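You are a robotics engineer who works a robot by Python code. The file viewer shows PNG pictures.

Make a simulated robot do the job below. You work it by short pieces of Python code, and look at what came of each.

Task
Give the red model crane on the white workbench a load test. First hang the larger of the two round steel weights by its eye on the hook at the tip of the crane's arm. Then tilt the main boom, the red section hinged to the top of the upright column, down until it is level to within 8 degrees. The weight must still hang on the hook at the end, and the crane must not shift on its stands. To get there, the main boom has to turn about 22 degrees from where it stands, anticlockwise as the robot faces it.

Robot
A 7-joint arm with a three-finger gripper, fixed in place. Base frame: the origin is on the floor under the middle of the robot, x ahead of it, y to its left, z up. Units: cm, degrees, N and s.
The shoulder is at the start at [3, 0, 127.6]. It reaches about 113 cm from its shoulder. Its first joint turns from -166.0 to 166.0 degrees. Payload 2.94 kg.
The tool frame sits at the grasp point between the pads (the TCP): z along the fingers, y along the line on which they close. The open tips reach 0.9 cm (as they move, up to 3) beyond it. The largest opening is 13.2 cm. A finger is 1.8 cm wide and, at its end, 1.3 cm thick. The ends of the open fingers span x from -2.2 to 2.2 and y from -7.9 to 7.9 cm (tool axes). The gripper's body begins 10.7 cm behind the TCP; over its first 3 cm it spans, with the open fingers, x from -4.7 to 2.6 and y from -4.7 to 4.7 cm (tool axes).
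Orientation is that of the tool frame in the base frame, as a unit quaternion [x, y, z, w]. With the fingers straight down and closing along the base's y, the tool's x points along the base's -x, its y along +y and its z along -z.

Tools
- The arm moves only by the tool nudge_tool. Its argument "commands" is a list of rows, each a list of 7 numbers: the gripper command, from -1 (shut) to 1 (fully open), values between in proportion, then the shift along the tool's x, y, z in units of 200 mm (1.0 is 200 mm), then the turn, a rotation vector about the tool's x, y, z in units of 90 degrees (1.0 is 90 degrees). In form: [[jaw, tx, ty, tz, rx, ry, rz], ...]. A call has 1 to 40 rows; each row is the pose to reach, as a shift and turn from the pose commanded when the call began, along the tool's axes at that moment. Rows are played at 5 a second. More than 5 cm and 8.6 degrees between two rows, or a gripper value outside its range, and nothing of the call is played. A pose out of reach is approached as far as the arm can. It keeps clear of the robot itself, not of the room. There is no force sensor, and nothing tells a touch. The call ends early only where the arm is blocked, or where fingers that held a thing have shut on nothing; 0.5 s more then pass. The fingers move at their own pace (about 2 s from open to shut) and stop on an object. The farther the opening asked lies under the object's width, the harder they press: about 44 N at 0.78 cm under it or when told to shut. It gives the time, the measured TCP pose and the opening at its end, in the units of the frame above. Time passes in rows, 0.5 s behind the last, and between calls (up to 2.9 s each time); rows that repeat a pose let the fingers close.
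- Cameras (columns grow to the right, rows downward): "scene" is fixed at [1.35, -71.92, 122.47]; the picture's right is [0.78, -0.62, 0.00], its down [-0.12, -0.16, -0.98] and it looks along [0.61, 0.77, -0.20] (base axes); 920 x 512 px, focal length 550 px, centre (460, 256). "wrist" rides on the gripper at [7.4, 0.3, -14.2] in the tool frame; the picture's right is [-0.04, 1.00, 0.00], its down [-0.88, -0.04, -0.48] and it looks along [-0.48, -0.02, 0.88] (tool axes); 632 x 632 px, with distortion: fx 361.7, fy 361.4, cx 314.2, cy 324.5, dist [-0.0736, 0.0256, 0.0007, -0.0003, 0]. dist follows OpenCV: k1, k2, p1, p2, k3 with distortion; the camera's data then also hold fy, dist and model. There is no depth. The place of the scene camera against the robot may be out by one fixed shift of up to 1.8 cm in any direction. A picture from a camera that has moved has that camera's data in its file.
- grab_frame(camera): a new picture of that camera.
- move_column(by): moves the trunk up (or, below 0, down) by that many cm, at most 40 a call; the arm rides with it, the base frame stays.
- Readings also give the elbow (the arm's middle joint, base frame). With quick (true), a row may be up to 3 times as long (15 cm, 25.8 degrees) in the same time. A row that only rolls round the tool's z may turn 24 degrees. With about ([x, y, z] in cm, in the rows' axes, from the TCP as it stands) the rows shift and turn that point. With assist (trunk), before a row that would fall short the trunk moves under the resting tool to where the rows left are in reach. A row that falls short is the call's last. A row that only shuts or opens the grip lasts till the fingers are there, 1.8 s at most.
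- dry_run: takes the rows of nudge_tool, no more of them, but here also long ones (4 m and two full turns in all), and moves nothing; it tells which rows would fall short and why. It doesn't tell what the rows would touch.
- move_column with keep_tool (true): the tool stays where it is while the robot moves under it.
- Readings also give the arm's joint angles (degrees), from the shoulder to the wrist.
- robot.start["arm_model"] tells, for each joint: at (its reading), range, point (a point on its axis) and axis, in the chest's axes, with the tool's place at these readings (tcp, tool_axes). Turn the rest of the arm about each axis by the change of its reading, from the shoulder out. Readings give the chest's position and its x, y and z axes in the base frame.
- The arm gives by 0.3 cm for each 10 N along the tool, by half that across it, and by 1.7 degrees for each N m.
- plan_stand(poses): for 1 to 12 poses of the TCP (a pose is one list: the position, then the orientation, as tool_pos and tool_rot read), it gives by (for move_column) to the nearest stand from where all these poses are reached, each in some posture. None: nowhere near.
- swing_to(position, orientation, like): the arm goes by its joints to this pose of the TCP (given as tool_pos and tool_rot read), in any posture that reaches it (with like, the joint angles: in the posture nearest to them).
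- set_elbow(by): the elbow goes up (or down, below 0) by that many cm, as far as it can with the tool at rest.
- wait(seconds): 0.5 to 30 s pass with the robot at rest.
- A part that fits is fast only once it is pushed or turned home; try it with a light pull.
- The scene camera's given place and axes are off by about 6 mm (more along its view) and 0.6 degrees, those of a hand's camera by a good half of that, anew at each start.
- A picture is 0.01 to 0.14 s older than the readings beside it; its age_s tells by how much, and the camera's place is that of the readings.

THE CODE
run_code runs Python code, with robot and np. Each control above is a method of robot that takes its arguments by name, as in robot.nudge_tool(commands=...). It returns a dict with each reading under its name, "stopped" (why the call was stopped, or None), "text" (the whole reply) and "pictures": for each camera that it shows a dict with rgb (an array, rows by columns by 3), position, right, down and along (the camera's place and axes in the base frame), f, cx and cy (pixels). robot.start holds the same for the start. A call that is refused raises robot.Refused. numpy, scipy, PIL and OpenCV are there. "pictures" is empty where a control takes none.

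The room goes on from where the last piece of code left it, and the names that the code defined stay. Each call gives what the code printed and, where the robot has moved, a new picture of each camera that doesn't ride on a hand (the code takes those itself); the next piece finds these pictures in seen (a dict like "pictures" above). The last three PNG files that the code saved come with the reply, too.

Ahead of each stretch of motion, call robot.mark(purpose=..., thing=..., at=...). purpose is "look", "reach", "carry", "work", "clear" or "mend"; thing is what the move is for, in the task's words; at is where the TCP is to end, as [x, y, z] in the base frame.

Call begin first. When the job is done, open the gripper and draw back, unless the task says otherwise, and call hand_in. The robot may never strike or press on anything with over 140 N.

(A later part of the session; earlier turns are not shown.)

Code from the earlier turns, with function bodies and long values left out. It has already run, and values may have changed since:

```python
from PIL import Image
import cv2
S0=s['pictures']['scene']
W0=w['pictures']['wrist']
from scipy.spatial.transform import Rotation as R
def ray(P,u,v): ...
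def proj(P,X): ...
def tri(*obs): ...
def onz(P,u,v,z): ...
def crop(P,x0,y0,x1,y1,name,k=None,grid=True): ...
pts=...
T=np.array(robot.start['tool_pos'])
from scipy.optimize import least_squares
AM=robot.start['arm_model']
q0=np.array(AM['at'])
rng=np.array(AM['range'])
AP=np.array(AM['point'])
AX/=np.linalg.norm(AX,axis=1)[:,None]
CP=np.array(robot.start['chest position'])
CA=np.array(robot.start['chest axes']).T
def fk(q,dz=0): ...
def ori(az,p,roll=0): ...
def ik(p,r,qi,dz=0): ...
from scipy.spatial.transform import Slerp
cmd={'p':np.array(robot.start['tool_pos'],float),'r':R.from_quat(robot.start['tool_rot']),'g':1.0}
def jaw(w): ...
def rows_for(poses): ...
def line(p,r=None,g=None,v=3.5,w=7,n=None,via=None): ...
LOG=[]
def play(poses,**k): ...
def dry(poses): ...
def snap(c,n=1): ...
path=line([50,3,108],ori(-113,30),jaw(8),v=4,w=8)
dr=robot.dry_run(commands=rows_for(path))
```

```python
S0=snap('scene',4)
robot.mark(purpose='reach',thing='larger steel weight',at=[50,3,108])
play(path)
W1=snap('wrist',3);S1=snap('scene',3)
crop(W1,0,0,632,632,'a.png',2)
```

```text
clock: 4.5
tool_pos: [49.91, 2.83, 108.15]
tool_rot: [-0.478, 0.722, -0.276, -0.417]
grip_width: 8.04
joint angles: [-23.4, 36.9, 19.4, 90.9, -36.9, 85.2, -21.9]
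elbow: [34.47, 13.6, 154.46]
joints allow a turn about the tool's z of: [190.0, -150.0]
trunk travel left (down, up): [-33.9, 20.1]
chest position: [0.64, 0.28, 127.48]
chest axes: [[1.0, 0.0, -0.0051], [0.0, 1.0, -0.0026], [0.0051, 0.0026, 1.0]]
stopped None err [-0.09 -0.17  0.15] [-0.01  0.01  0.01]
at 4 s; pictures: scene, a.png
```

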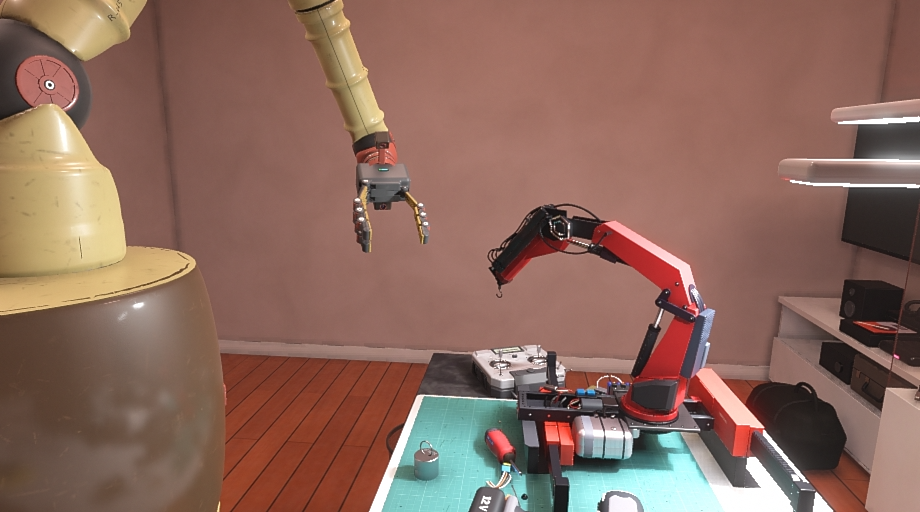

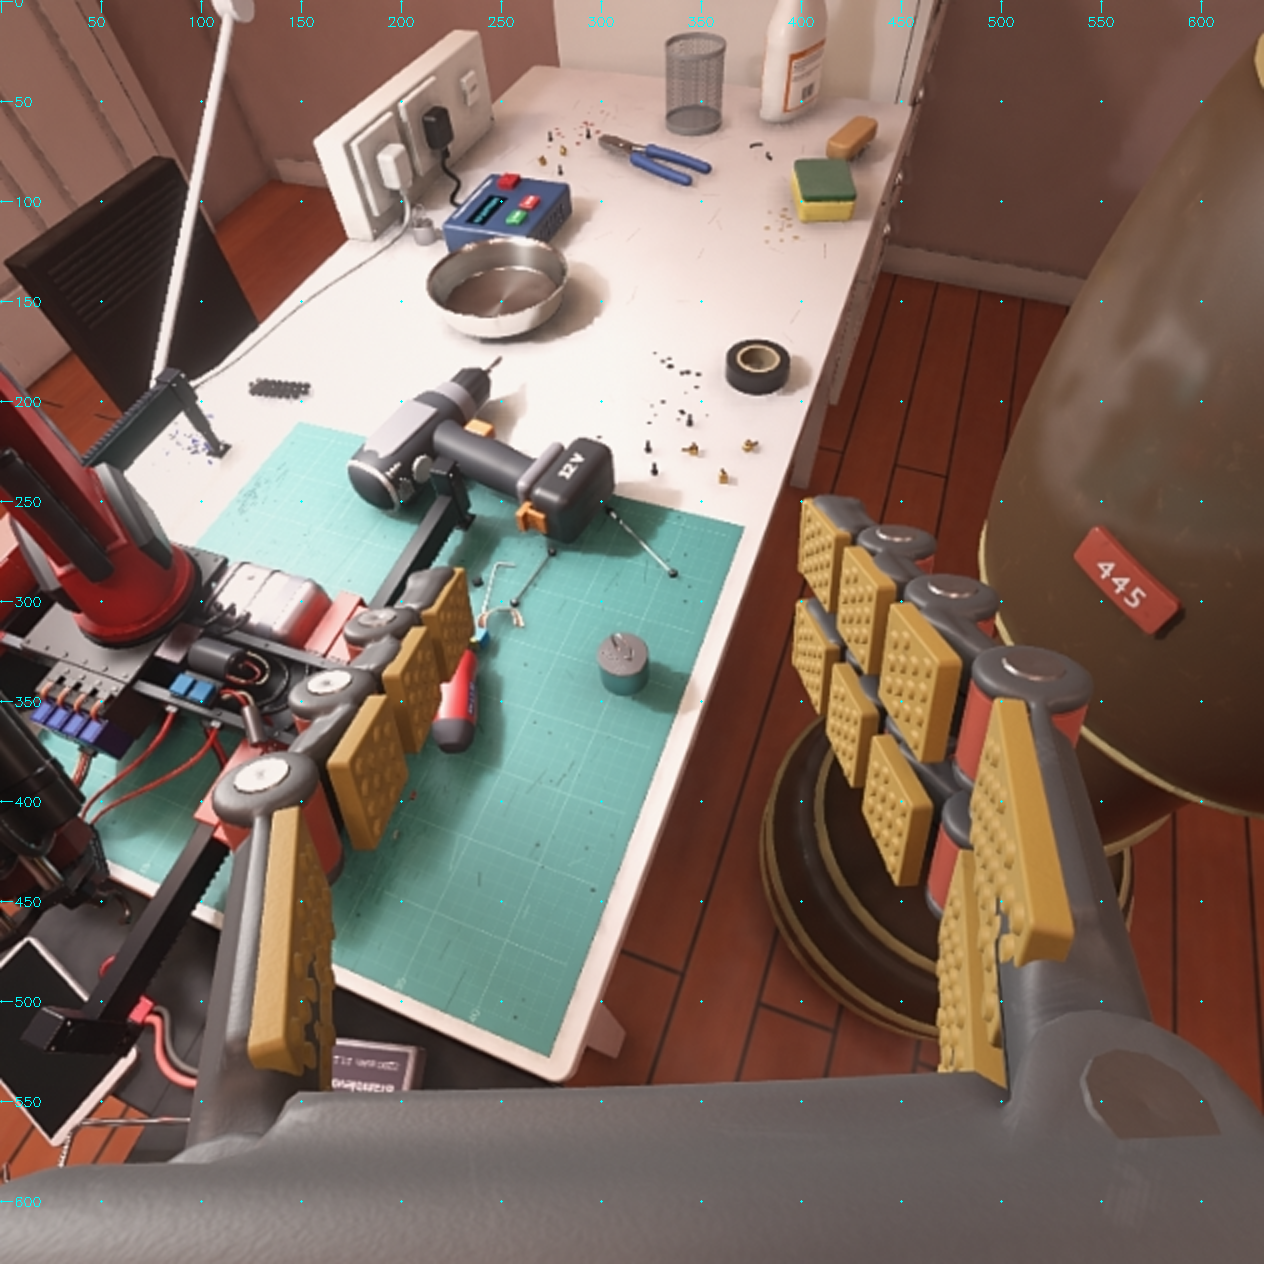

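```python
crop(W1,185,88,240,138,'a.png');crop(W1,285,303,340,355,'b.png')
def bright(P,g=.5):
    Q=dict(P);Q['rgb']=(255*(P['rgb']/255.)**g).astype(np.uint8);return Q
crop(bright(W1,.55),10,405,90,485,'c.png')
print(tri((W0,134.7,109.3),(W1,311,327)),tri((W0,84.7,159.3),(W1,238.5,290)))
for a,b,z in [((206,116),(217,116),77),((298,327),(324,327),79)]:
    A=onz(W1,*a,z);B=onz(W1,*b,z);print((A+B)/2,np.linalg.norm(A-B))
```

```text
(array([ 43.97, -14.6 ,  77.49]), [0.09, 0.09]) (array([ 51.32, -27.33,  75.27]), [0.06, 0.06])
[ 41.42 -79.44  77.  ] 2.7561748855977943
[ 44.22 -13.66  79.  ] 3.5873667222630043
at 4 s; pictures: a.png, b.png, c.png
```

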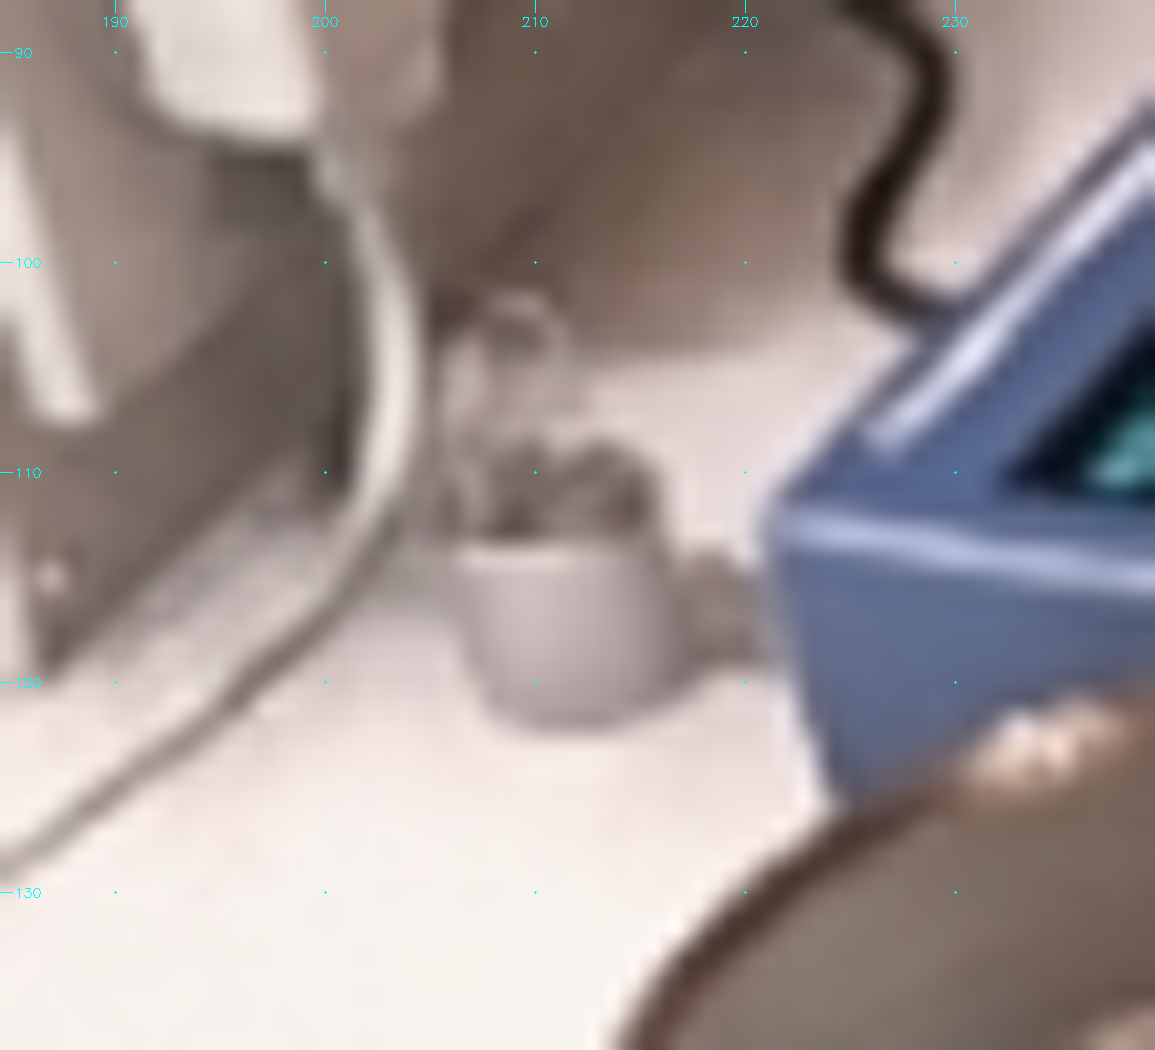

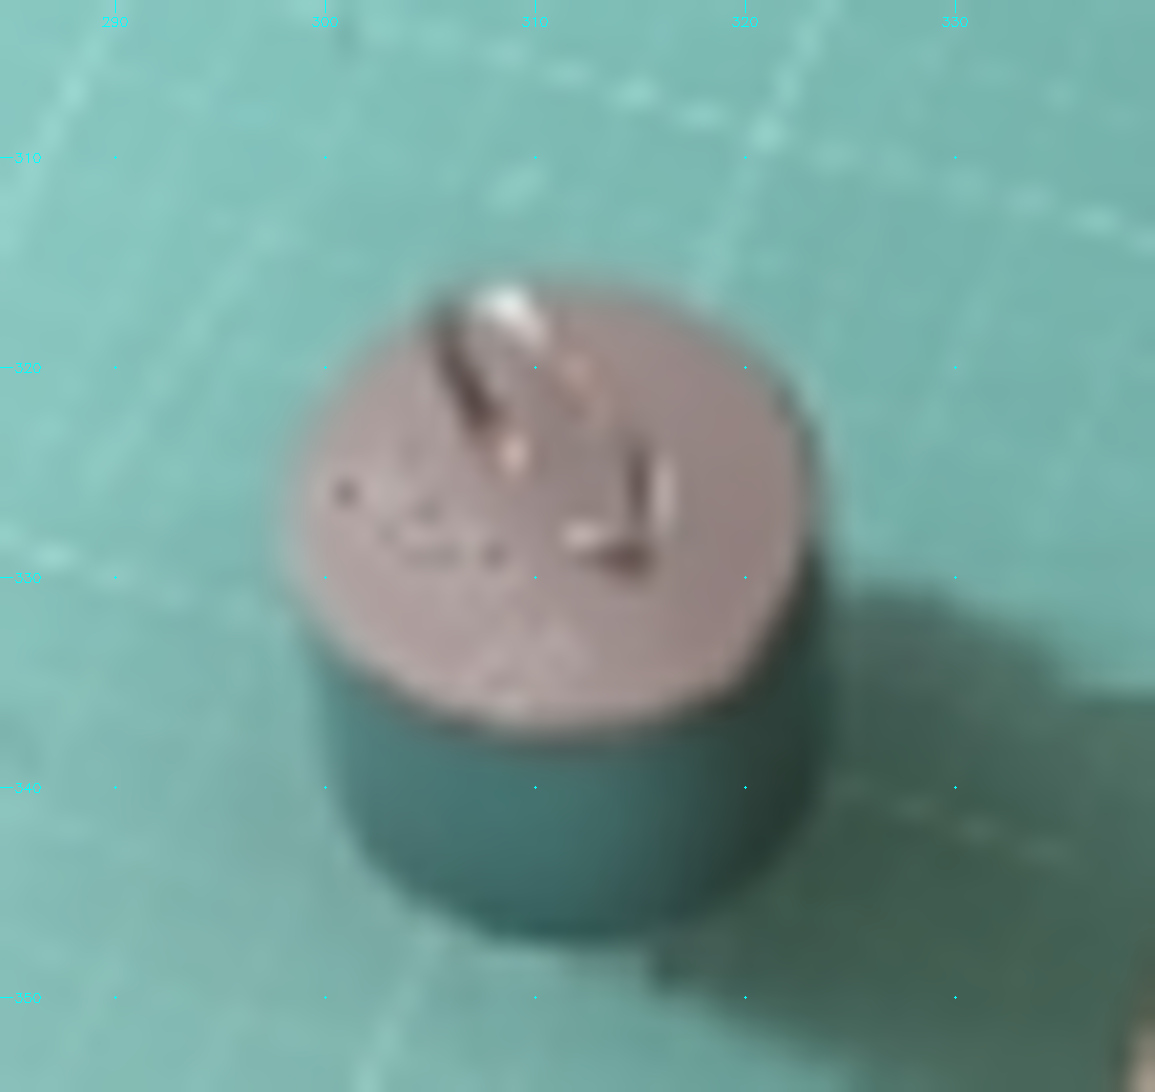

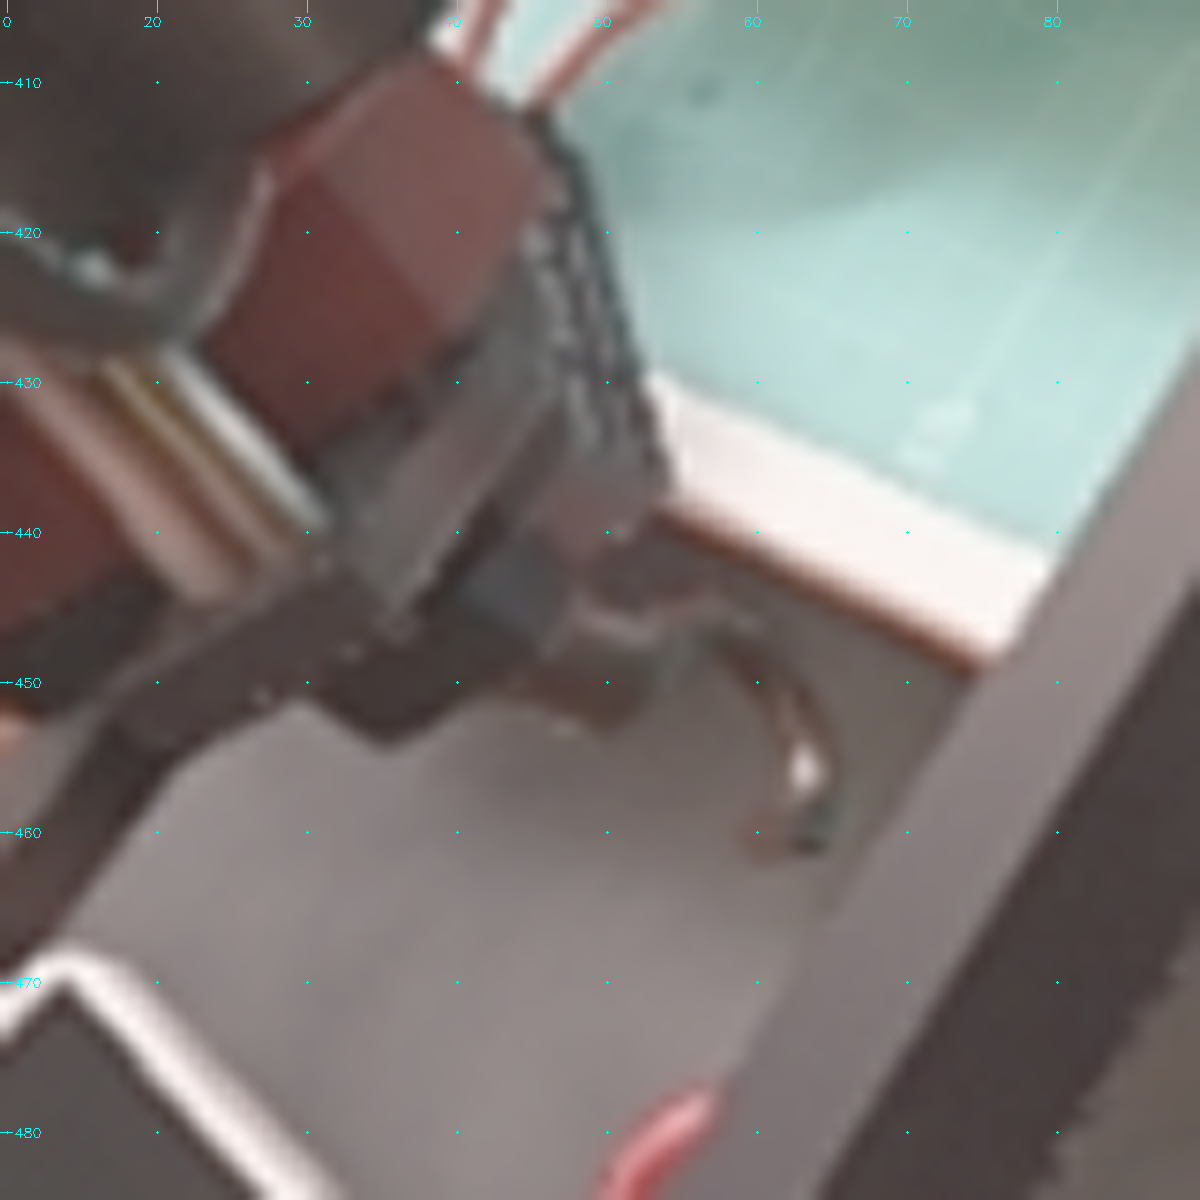

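```python
crop(W1,215,225,375,345,'a.png',8);crop(W1,170,370,330,545,'b.png',7);crop(S1,405,385,565,512,'c.png',8)
```

```text
at 4 s; pictures: a.png, b.png, c.png
```

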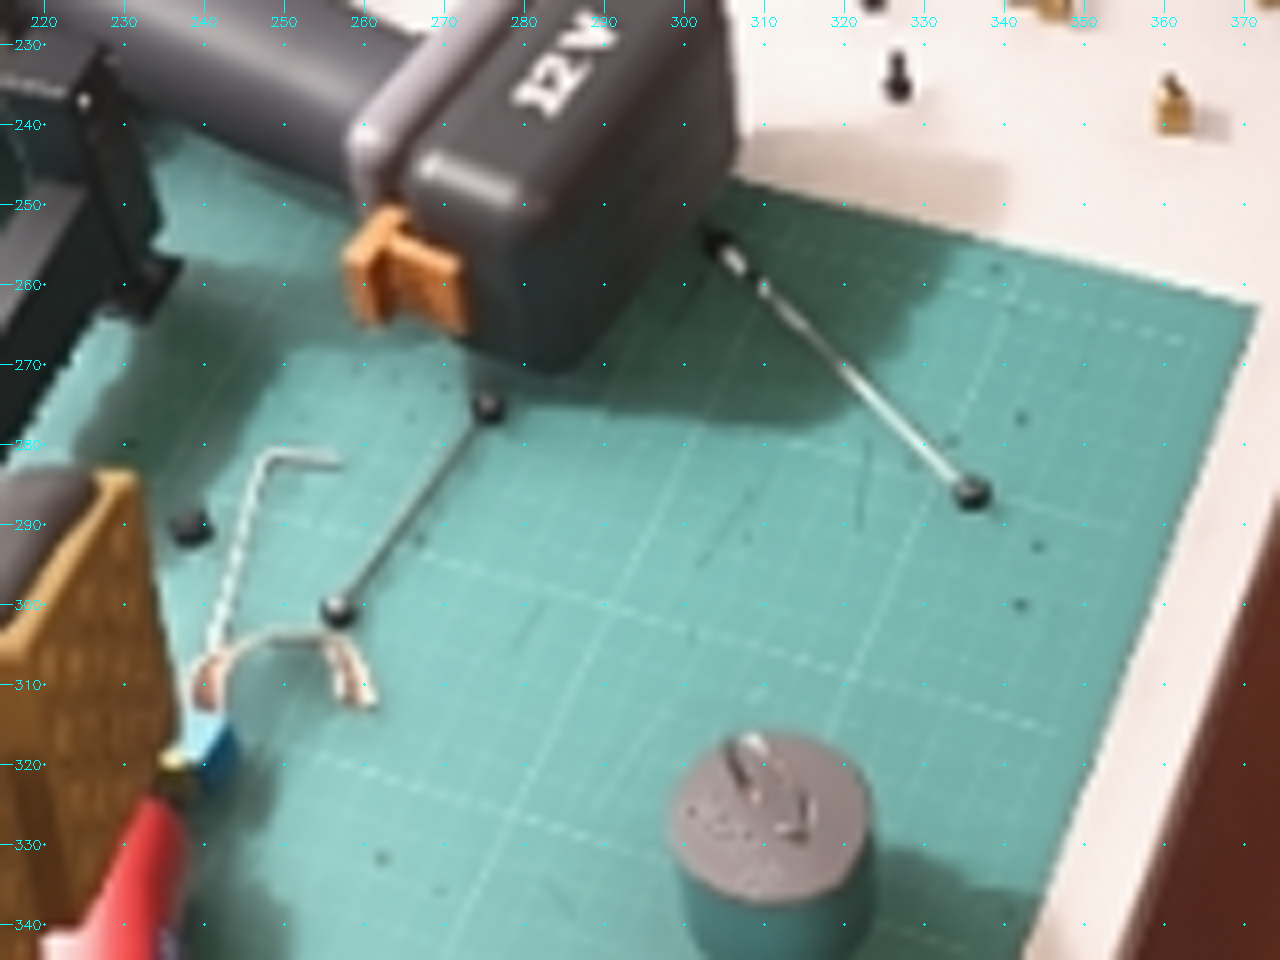

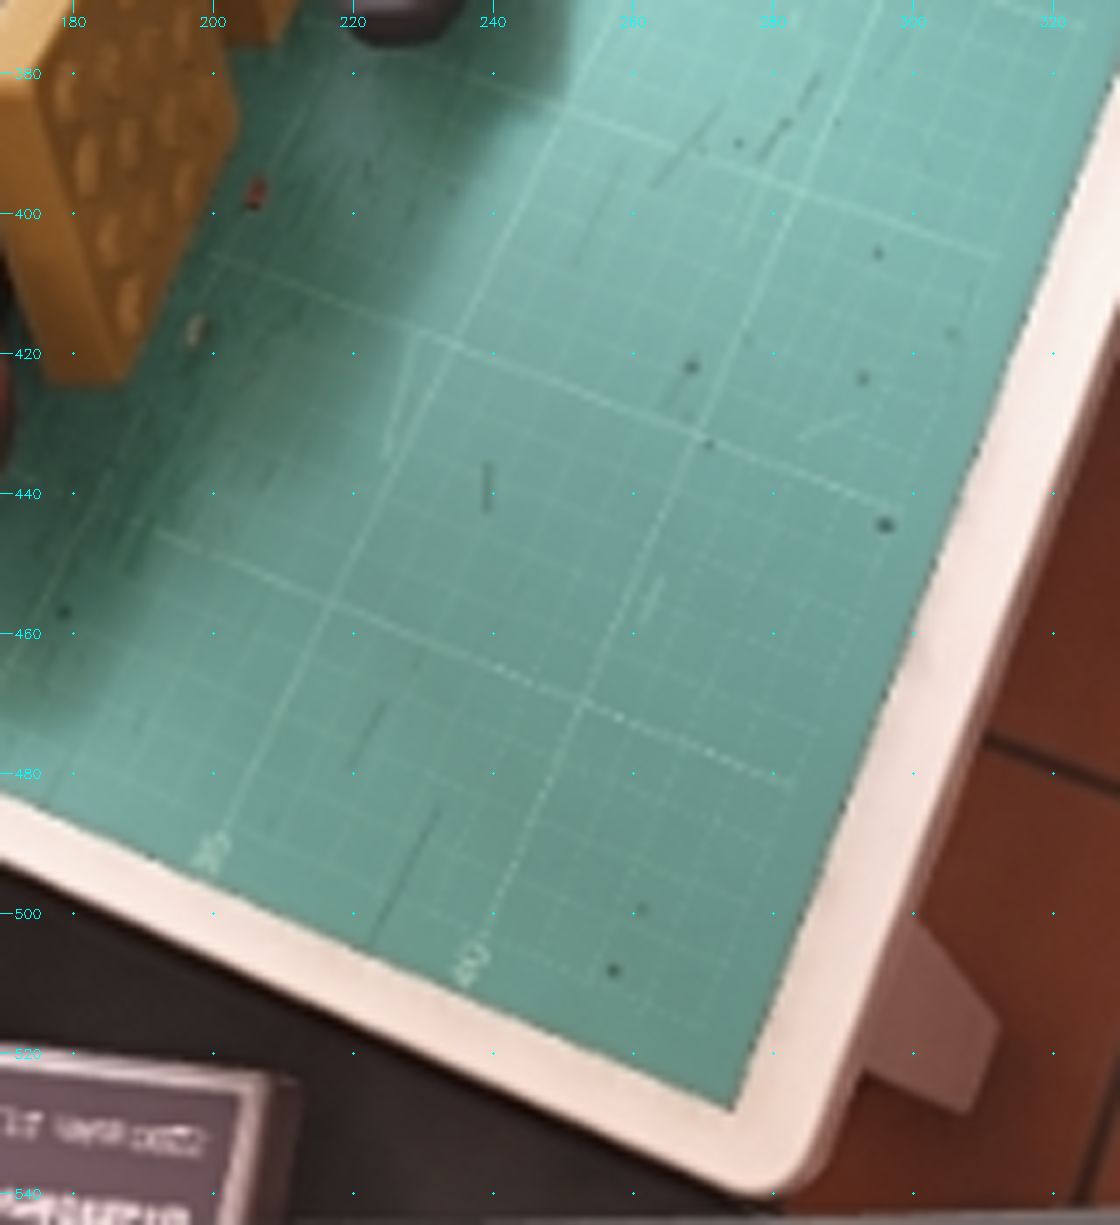

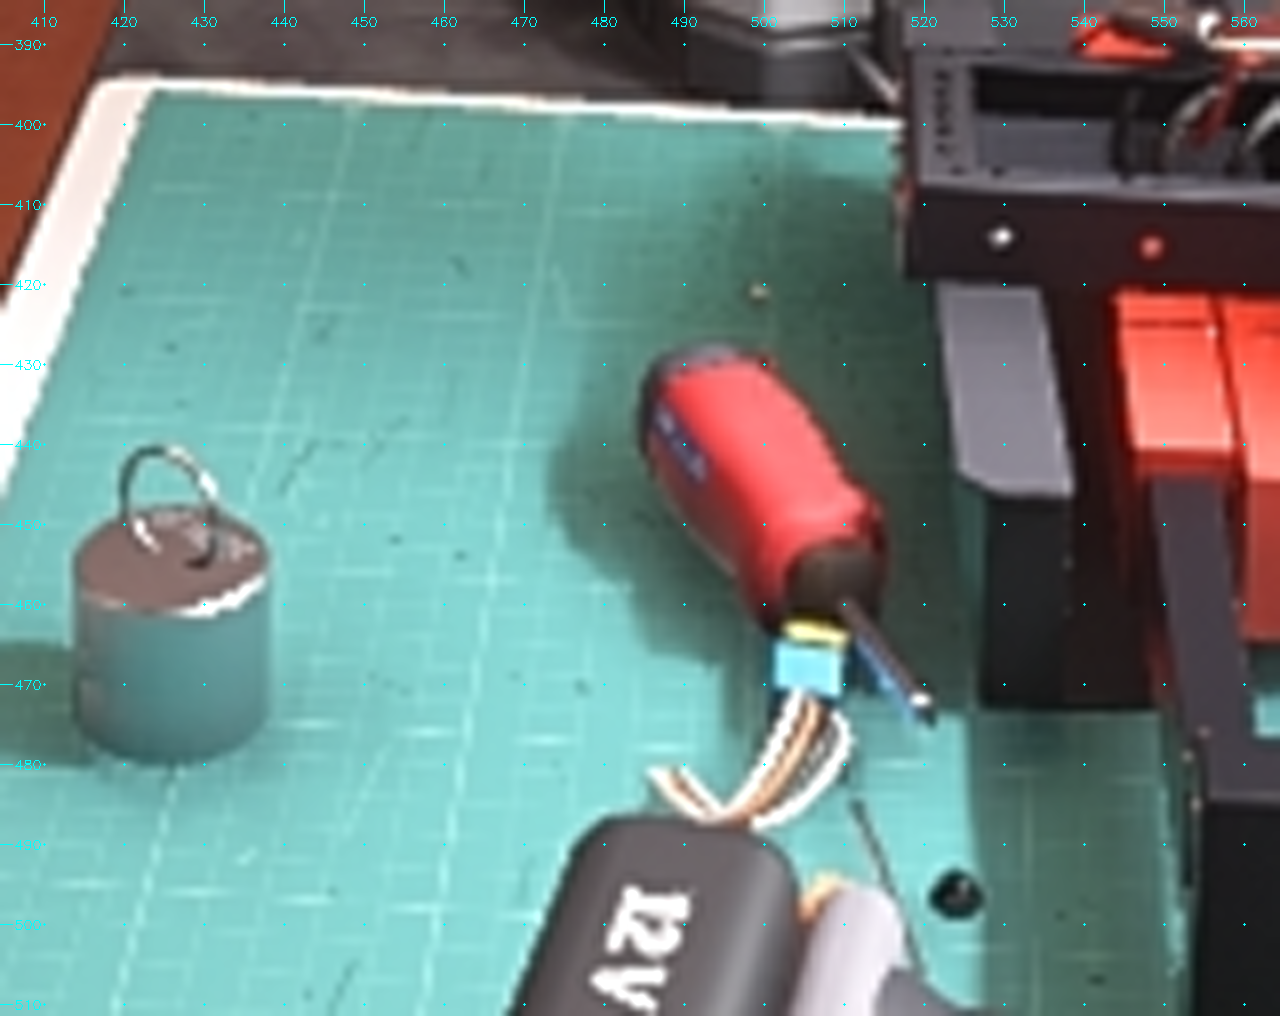

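```python
crop(W0,160,150,290,240,'a.png',9);crop(S1,345,165,440,260,'b.png',12);crop(W1,190,235,450,375,'c.png',6)
```

```text
at 4 s; pictures: a.png, b.png, c.png
```

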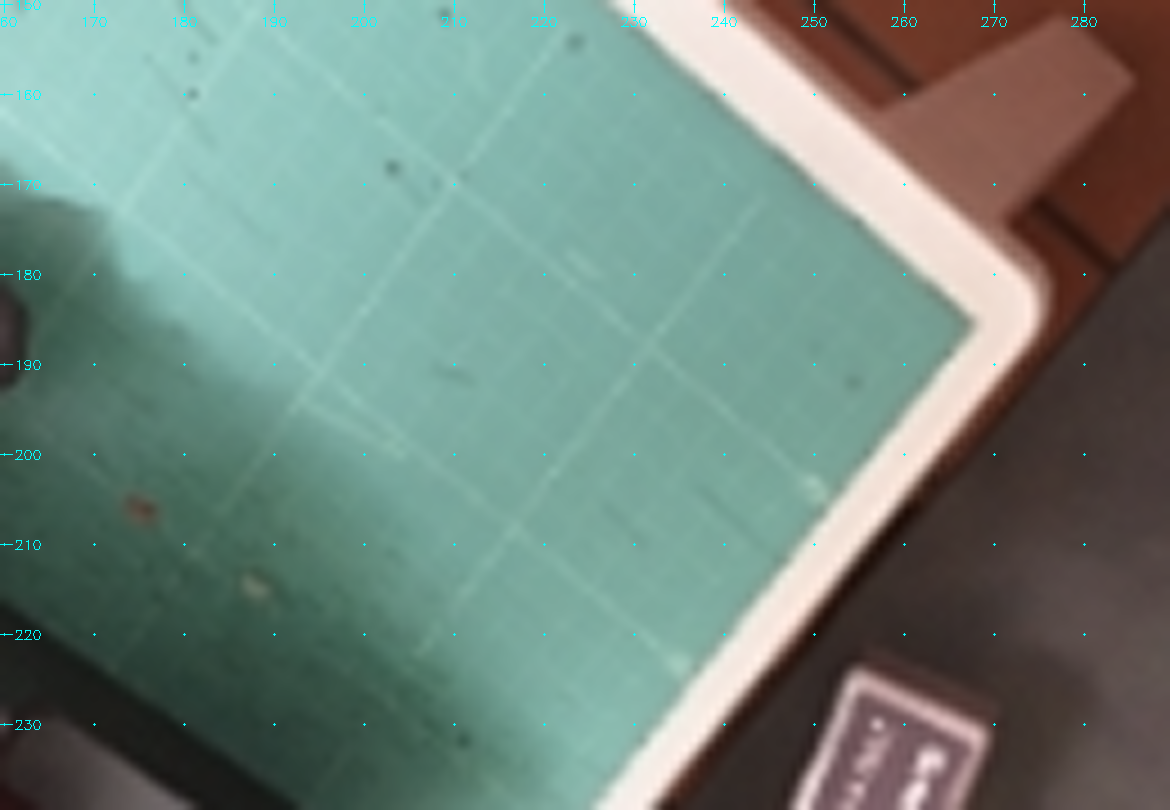

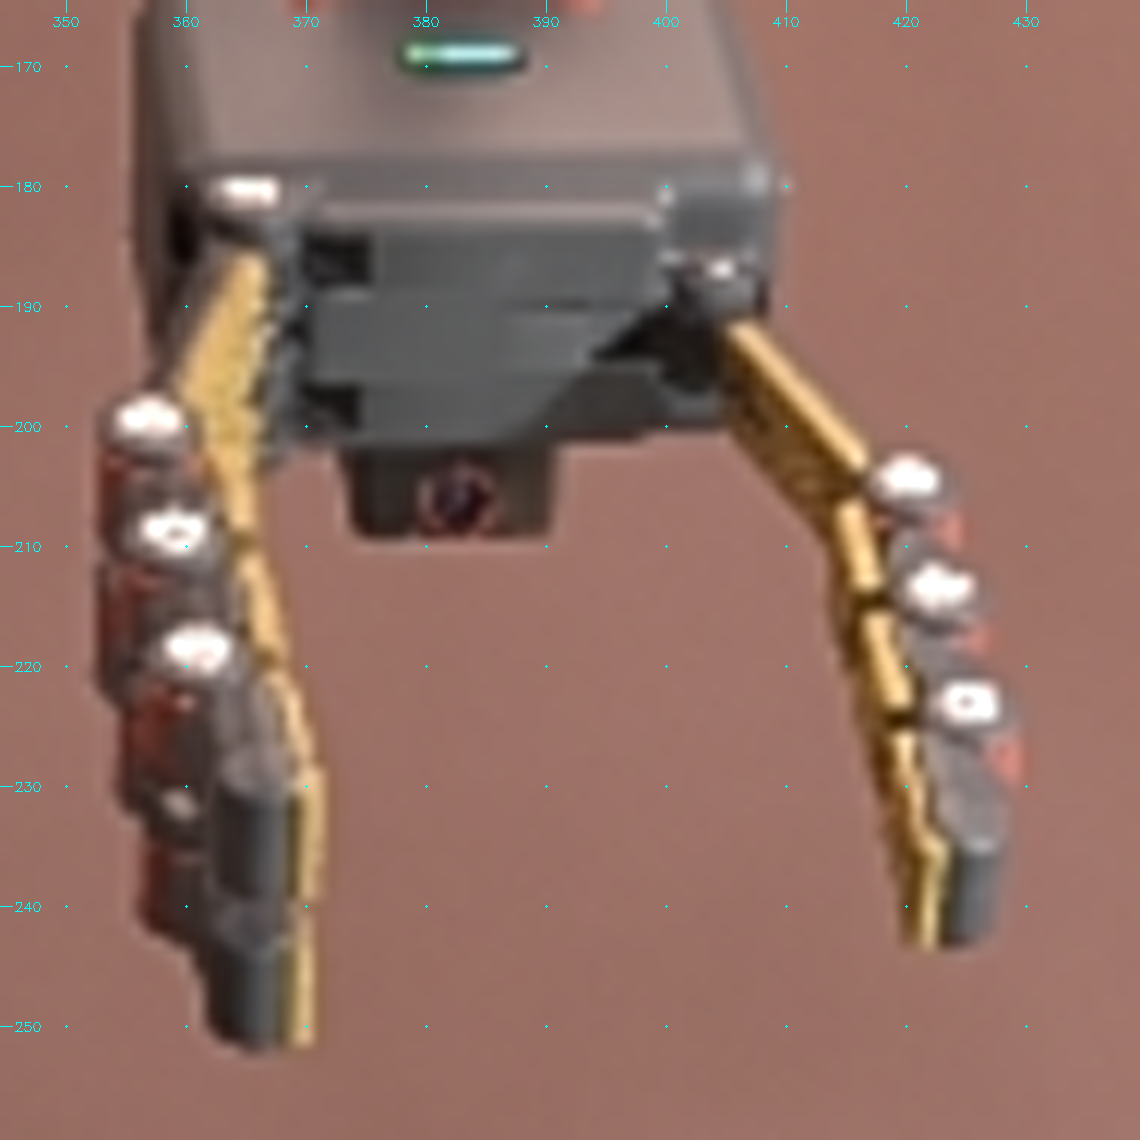

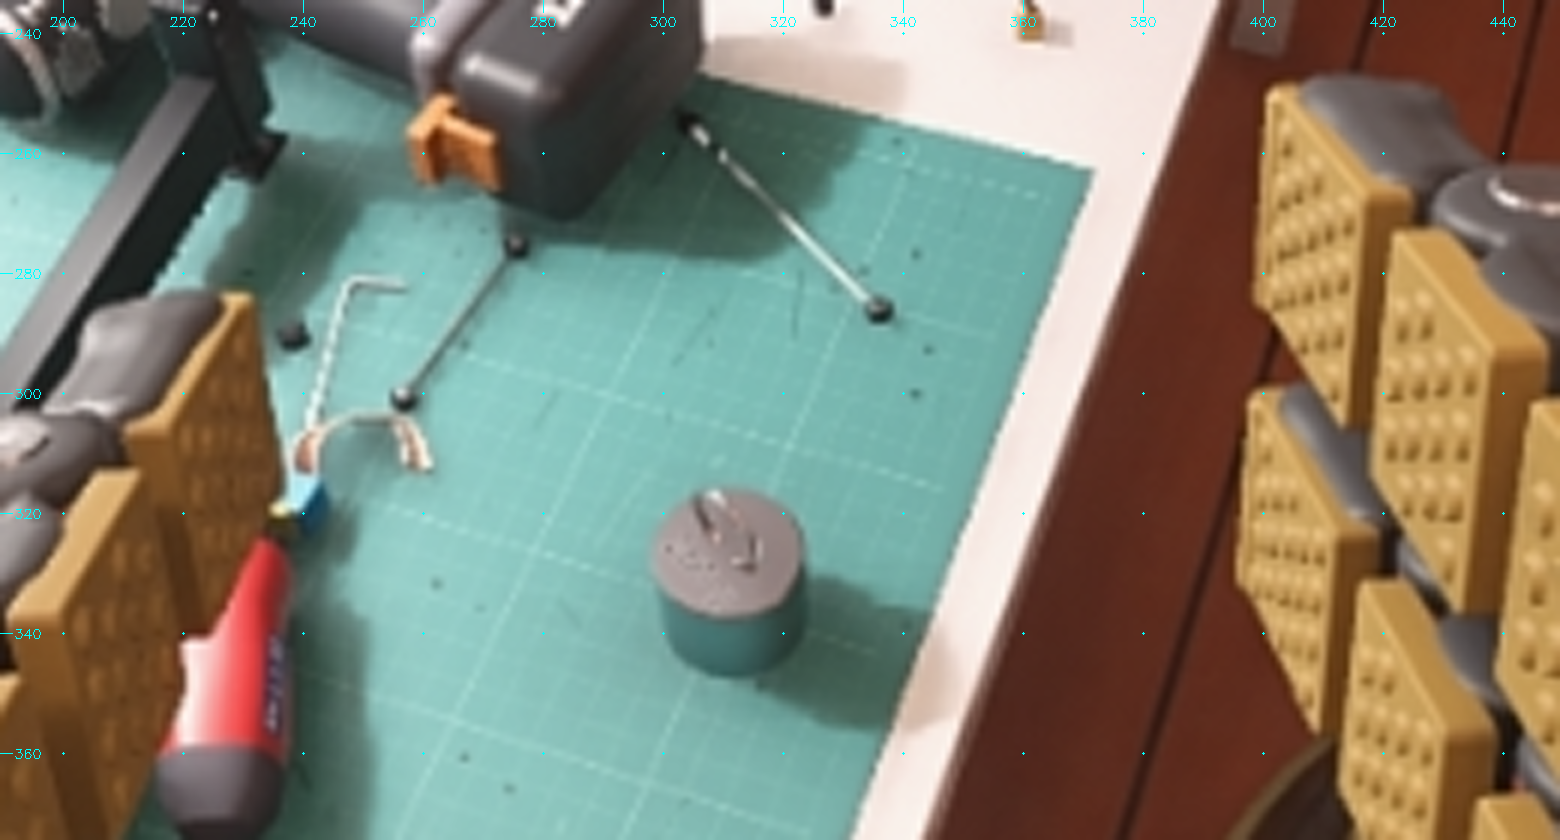

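```python
def tp(res): return np.array(res['tool_pos'],float),R.from_quat(res['tool_rot'])
V={'S':S0,'W0':W0,'W1':W1}
TP={'W0':tp(robot.start),'W1':tp(LOG[0])}
mat={'matc':dict(S=(423.7,395.7),W0=(267.8,185.5),W1=(274.3,528.2)),'matc2':dict(W0=(65.6,8.3),W1=(371.8,262.8)),
'a':dict(S=(420.4,420.9),W0=(223.4,154.3),W1=(296,444.5)),'b':dict(S=(444.8,426.3),W0=(203.2,168.2),W1=(268.3,422)),
'c':dict(S=(499,406.8),W0=(211,231.7),W1=(178.5,457)),'d':dict(S=(477.2,470.3),W0=(129.7,150.2),W1=(262.2,331.7)),
'e':dict(S=(462,453.9),W0=(156,154.5),W1=(266.8,360.6)),'f':dict(S=(453.9,451.9),W0=(161.7,150),W1=(274.3,365.8)),
'g':dict(W0=(109.2,65.5),W1=(342,300.1)),'h':dict(W0=(81.5,52.5),W1=(342.2,276.7)),'i':dict(W0=(254.3,192),W1=(257.2,508.2))}
free={'ball':dict(S=(524,496.2),W0=(84.7,159.3),W1=(238.2,290.3)),'wtop':dict(S=(425.9,454.6),W0=(134.7,109.2),W1=(310.8,326.8)),
'ball2':dict(W0=(92.2,64.5),W1=(335.8,286.1)),'spot':dict(S=(499.3,420.7),W0=(187.9,214.7),W1=(197.5,416.6)),
'boomA':dict(S=(603,223),W0=(10,348)),'boomB':dict(S=(615,220.5),W0=(26,370)),'hooktip':dict(S=(496,293.6),W1=(60,461))}
# (view, pose, x, side, opening, pixel)
fing=[('W1','W1',.9,-1,8.04,(231.5,283.5)),('W1','W1',2.2,1,8.04,(400.7,249.5)),('W1','W1',.4,1,8.04,(398.3,284)),('W1','W1',-.4,1,8.04,(397.5,300)),('W1','W1',-2.2,1,8.04,(395.3,331)),
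('S','W1',.9,-1,8.04,(420.8,235)),('S','W1',-.9,-1,8.04,(420.5,243.6)),('S','W1',2.2,1,8.04,(371.7,228.5)),('S','W1',-2.2,1,8.04,(370.6,251.7)),
('S','W0',2.2,1,13.21,(357.3,85.5)),('S','W0',-2.2,1,13.21,(378.5,86.8)),
('W0','W0',.9,-1,13.21,(167,302)),('W0','W0',-.9,-1,13.21,(176.5,335)),('W0','W0',2.2,1,13.21,(472,260)),('W0','W0',.4,1,13.21,(465.5,297)),('W0','W0',-.4,1,13.21,(462,313)),('W0','W0',-2.2,1,13.21,(457.5,345))]
def adj(P,x):
    M=np.c_[P['right'],P['down'],P['along']];M2=M@R.from_rotvec(np.radians(x[3:6])).as_matrix()
    Q=dict(P);Q['position']=P['position']+M@x[:3];Q['right'],Q['down'],Q['along']=M2.T;return Q
CAL={}
def C(P): return adj(P,CAL['w'] if 'dist' in P else CAL['s'])
def BA():
    names=list(mat)+list(free);allp={**mat,**free}
    X0=np.array([tri(*[(V[k],*uv) for k,uv in allp[n].items()])[0] for n in names])
    def f(x):
        Vs={k:adj(P,x[6:12] if k!='S' else x[:6]) for k,P in V.items()}
        r=list(x[:3]/1.3)+list(x[3:6]/.5)+list(x[6:9]/.3)+list(x[9:12]/.35)+[(x[14]-.9)/.1,x[15]/.1]
        X=x[16:].reshape(-1,3)
        for n,p in zip(names,X):
            for k,uv in allp[n].items(): r+=list((proj(Vs[k],p)-uv)/(.5 if not n.startswith(('boom','hook')) else 1.2))
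            if n in mat: r.append((p[2]-x[12])/.02)
        for k,t,xx,sd,w,uv in fing:
            p=TP[t][0]+TP[t][1].apply([xx,sd*(w/2+x[15]),x[13] if w<10 else x[14]])
            r+=list((proj(Vs[k],p)-uv)/(1. if k=='S' else 1.5))
        return np.array(r)
    s=least_squares(f,np.r_[np.zeros(12),75,2.4,.9,0,X0.ravel()],loss='soft_l1');x=s.x
    sd=np.sqrt(np.diag(np.linalg.inv(s.jac.T@s.jac)))
    CAL['s']=x[:6];CAL['w']=x[6:12]
    print('scene',x[:6],'wrist',x[6:12],'zm,zt8,zt13,dy',x[12:16],sd[12:16],'rms',np.sqrt(np.mean(s.fun**2)),abs(s.fun).max())
    PT=dict(zip(names,x[16:].reshape(-1,3)))
    for n in free: print(n,PT[n],sd[16+3*names.index(n):][:3])
    return PT
PT=BA()
```

```text
scene [ 2.31  0.44 -0.56  0.    0.23 -0.35] wrist [-0.07 -0.04  0.33 -0.08 -0.1   0.22] zm,zt8,zt13,dy [75.04  2.6   0.66  0.04] [0.21 0.19 0.16 0.04] rms 0.47278725533821364 2.365717694441588
ball [ 51.39 -27.2   75.31] [0.07 0.2  0.21]
wtop [ 44.18 -14.31  78.02] [0.08 0.18 0.21]
ball2 [ 36.91 -21.07  75.27] [0.15 0.37 0.55]
spot [62.86 -9.68 75.26] [0.11 0.14 0.23]
boomA [ 70.92 -22.99 110.71] [0.19 0.22 0.21]
boomB [ 74.41 -22.51 110.66] [0.18 0.2  0.19]
hooktip [68.81 -1.82 95.37] [0.17 0.16 0.25]
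at 4 s; pictures: none, as the robot has not moved
```

```python
def projN(P,X):
    X=np.array(X,float).reshape(-1,3);c=(X-P['position'])@np.c_[P['right'],P['down'],P['along']]
    K=np.array([[P['f'],0,P['cx']],[0,P.get('fy',P['f']),P['cy']],[0,0,1]])
    return cv2.projectPoints(c,np.zeros(3),np.zeros(3),K,np.array(P.get('dist',np.zeros(5))))[0][:,0]
def ring(c,az,r,n=360):
    t=np.linspace(0,2*np.pi,n);a=np.array([np.cos(np.radians(az)),np.sin(np.radians(az)),0])
    return np.array(c)+r*np.outer(np.cos(t),a)+r*np.outer(np.sin(t),[0,0,1])
def dcurve(U,p):
    a=U[:-1];d=U[1:]-a;t=np.clip(((p-a)*d).sum(1)/((d*d).sum(1)+1e-12),0,1);return np.linalg.norm(a+d*t[:,None]-p,axis=1).min()
eo=[(S0,[(420,446),(421,442.5),(424,440.8),(427,441.6),(430.3,445.2),(431.2,449),(431.2,453),(429.3,455),(422,450.4),(424,453)]),
(W0,[(125.5,110.8),(128,111.2),(131,110.5),(128.3,108.8),(134.5,106.7),(137.5,106.2),(138.3,107.5)]),
(W1,[(305.6,318),(306.5,320.5),(307.6,322.5),(308.5,316.8),(312,320),(314.9,324.5),(315.3,327),(314.3,329.1)])]
def f(x):
    return [dcurve(projN(C(P),ring(PT['wtop']+[0,0,x[0]],x[1],x[2])),np.array(p)) for P,ps in eo for p in ps]
s=least_squares(f,[1,-68,1.1]);print(s.x,np.abs(s.fun).max())
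Sc=C(S0)
print('column base',onz(Sc,649,408,83.3),onz(C(W1),66,292,83.3))
for nm,a,b in [('boomA',(603,223),(10,348)),('boomB',(615,220.5),(26,370))]: print(nm,tri((Sc,*a),(C(W0),*b)))
print('bottom front',onz(C(W1),311.3,347.3,75.05)-PT['wtop'],onz(Sc,425.8,480,75.05)-PT['wtop'])
print('top rim',[np.linalg.norm(onz(C(W1),*p,78.02)-PT['wtop']).round(2) for p in [(298,327),(323.8,327),(311,316),(311,337.6)]])
crop(bright(S1,.7),580,205,730,340,'a.png',9);crop(bright(W0,.6),0,255,215,385,'b.png',7);crop(bright(S1,.9),487,280,511,304,'c.png',40)
```

```text
[  1.09 -74.94   1.08] 0.5182165648040682
column base [ 73.08 -31.65  83.3 ] [ 73.96 -31.44  83.3 ]
boomA (array([ 70.93, -22.97, 110.69]), [0.1, 0.1])
boomB (array([ 74.41, -22.51, 110.67]), [0.0, 0.0])
bottom front [ 0.76  1.52 -2.97] [-1.   -1.37 -2.97]
top rim [np.float64(1.8), np.float64(1.83), np.float64(1.78), np.float64(1.76)]
at 4 s; pictures: a.png, b.png, c.png
```

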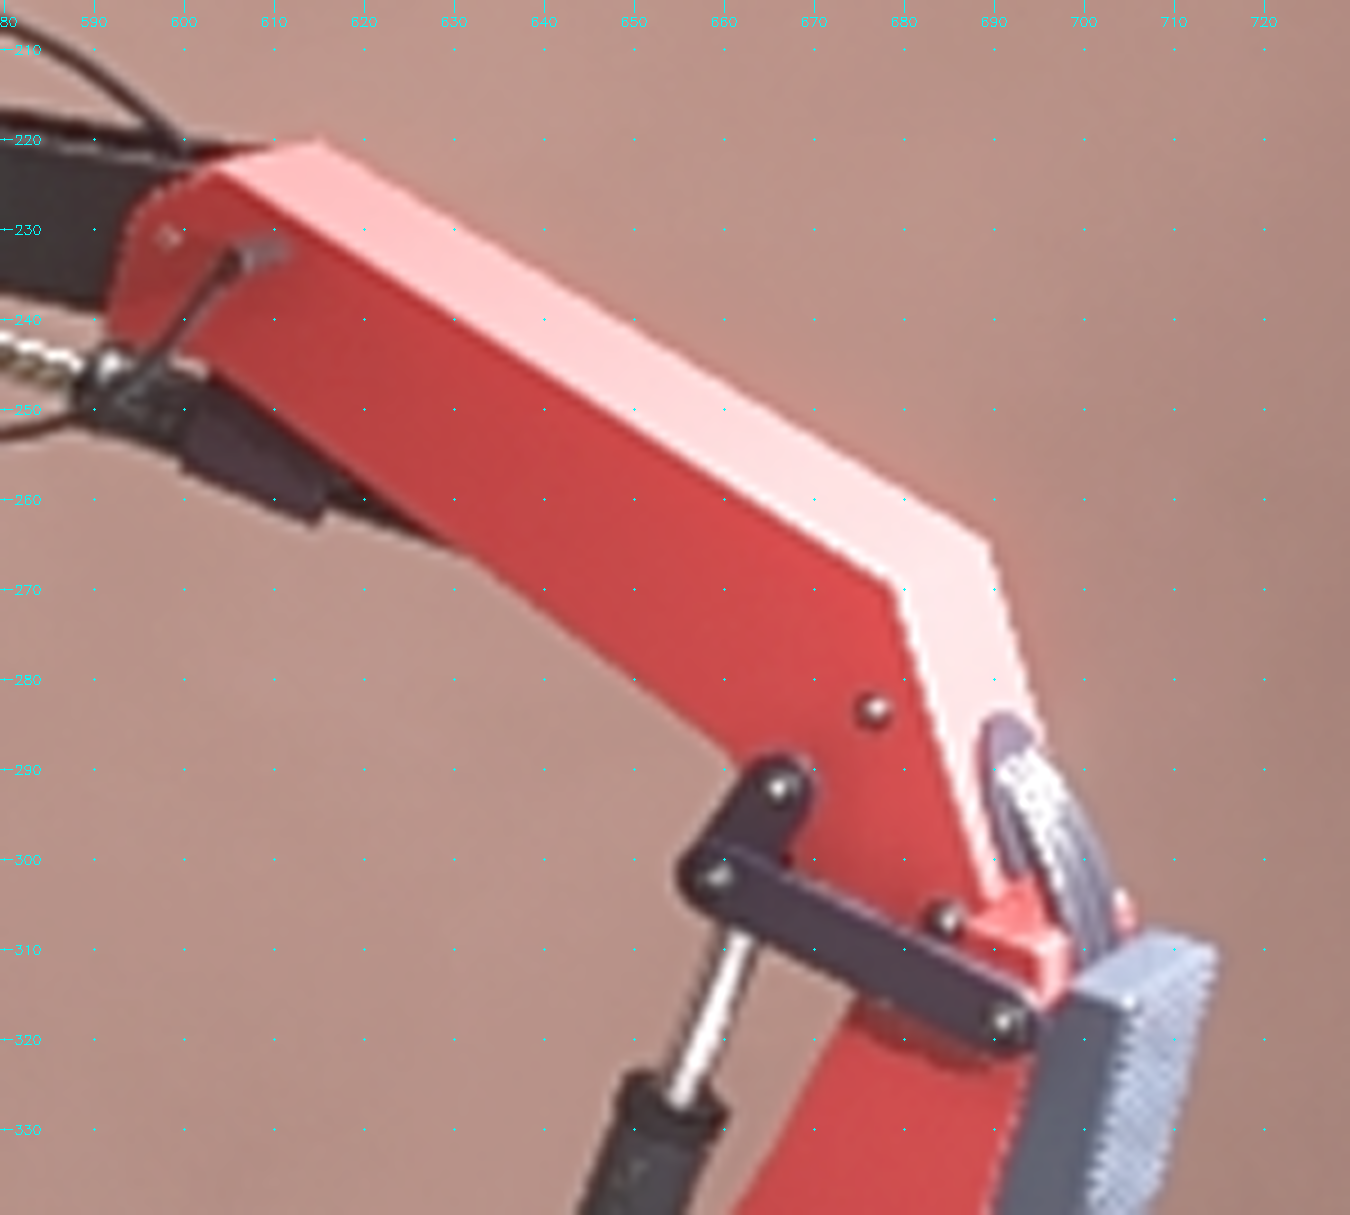

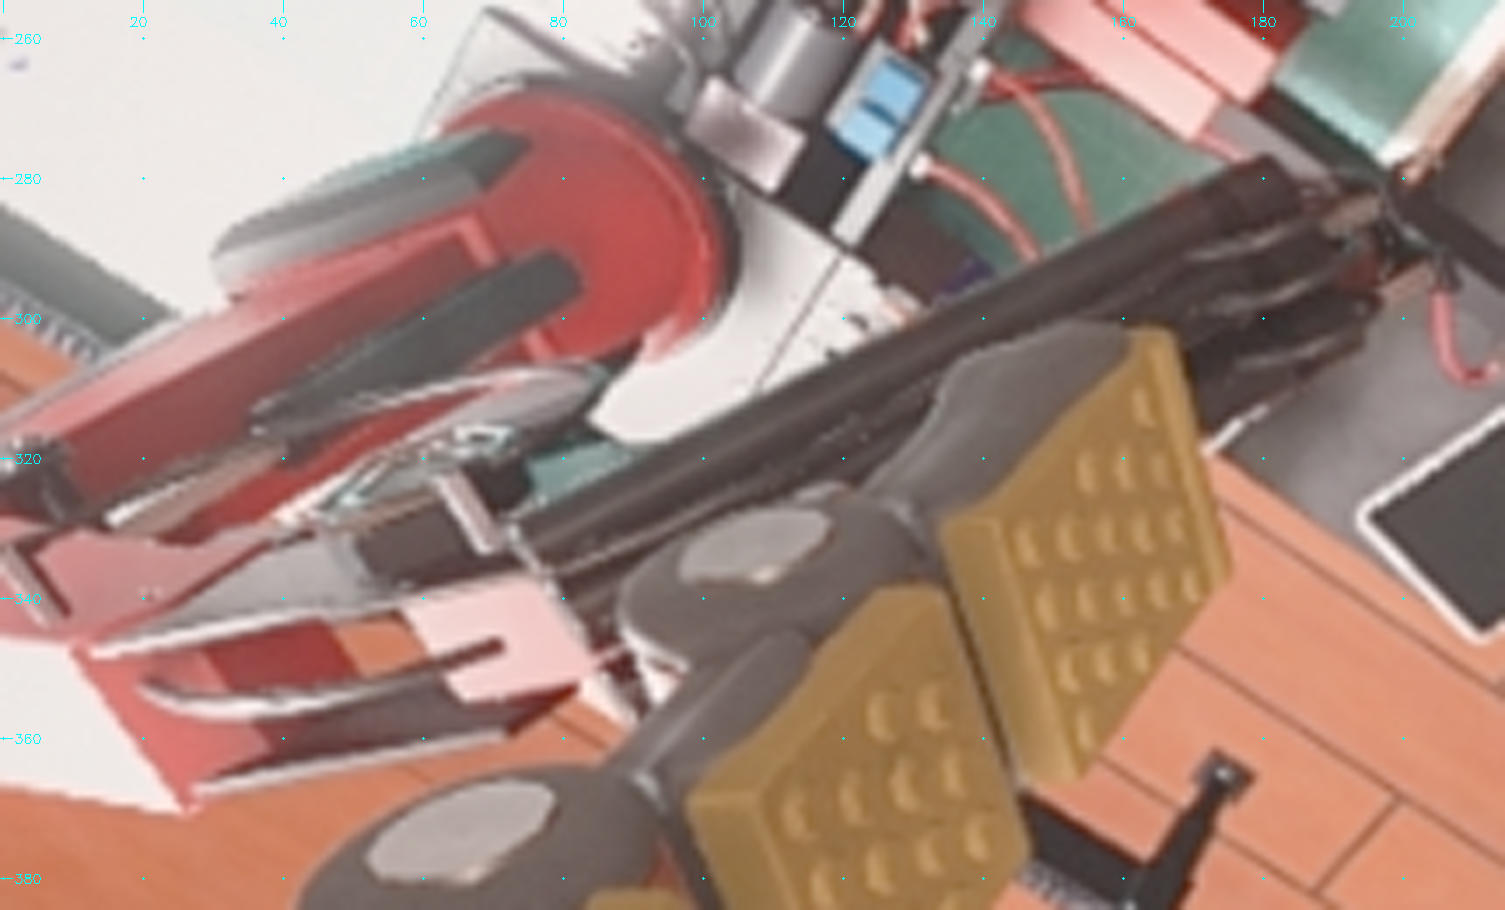

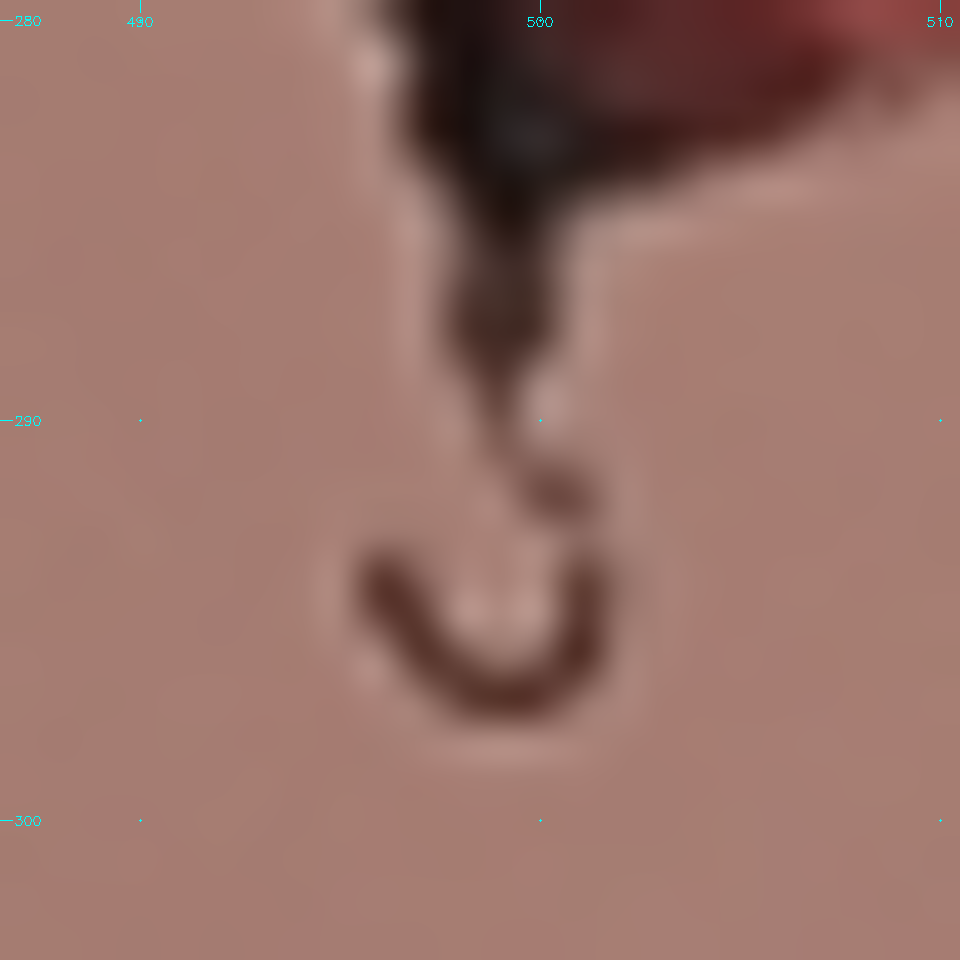

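```python
def onplane(P,u,v,p0,az):
    n=np.array([np.sin(np.radians(az)),-np.cos(np.radians(az)),0]);o,d=ray(P,u,v);return o+d*((np.array(p0)-o)@n)/(d@n)
hs=[(499.3,283),(499.1,287),(499,289.5),(499.1,291),(500.5,292),(501.2,294),(501,295.8),(500.2,296.7),(499,297),(497.3,296),(496,293.8)]
ims=[]
for az in (80,100,120,140):
    H=np.array([onplane(Sc,*p,PT['hooktip'],az) for p in hs]);U=projN(C(W1),H)
    if az==100: print(H)
    im=cv2.resize(bright(W1,.55)['rgb'][432:472,35:75],None,fx=15,fy=15,interpolation=cv2.INTER_CUBIC).copy()
    for u in U: cv2.circle(im,(int((u[0]-35+.5)*15),int((u[1]-432+.5)*15)),3,(0,255,0),-1)
    ims.append(im)
Image.fromarray(np.vstack([np.hstack(ims[:2]),np.hstack(ims[2:])])).save('a.png')
e=np.array([np.cos(np.radians(100)),np.sin(np.radians(100)),0])
for nm,p in dict(A=(603.5,223.3),K=(678.7,269.5),pivot=(684.7,306.7),pin=(676.5,283.4),knuck=(598.2,230.8),b1=(603,246),b2=(661,288.5)).items():
    X=onplane(Sc,*p,PT['boomA'],100);print(nm,X,X@e)
```

```text
[[68.92 -2.4  97.41]
 [68.91 -2.38 96.65]
 [68.91 -2.37 96.18]
 [68.91 -2.4  95.9 ]
 [68.97 -2.72 95.77]
 [69.   -2.88 95.43]
 [68.99 -2.85 95.08]
 [68.96 -2.67 94.88]
 [68.92 -2.4  94.77]
 [68.85 -2.01 94.88]
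 [68.79 -1.71 95.24]]
A [ 70.92 -22.99 110.57] -34.952032502535396
K [ 72.95 -34.52 105.27] -46.66004636774724
pivot [ 73.17 -35.76 100.16] -47.926680996992104
pin [ 72.93 -34.39 103.26] -46.526986662470755
knuck [ 70.78 -22.2  109.34] -34.15309074317964
b1 [ 70.94 -23.12 107.11] -35.09120668473452
b2 [ 72.56 -32.31 102.14] -44.421286624584866
at 4 s; pictures: a.png
```

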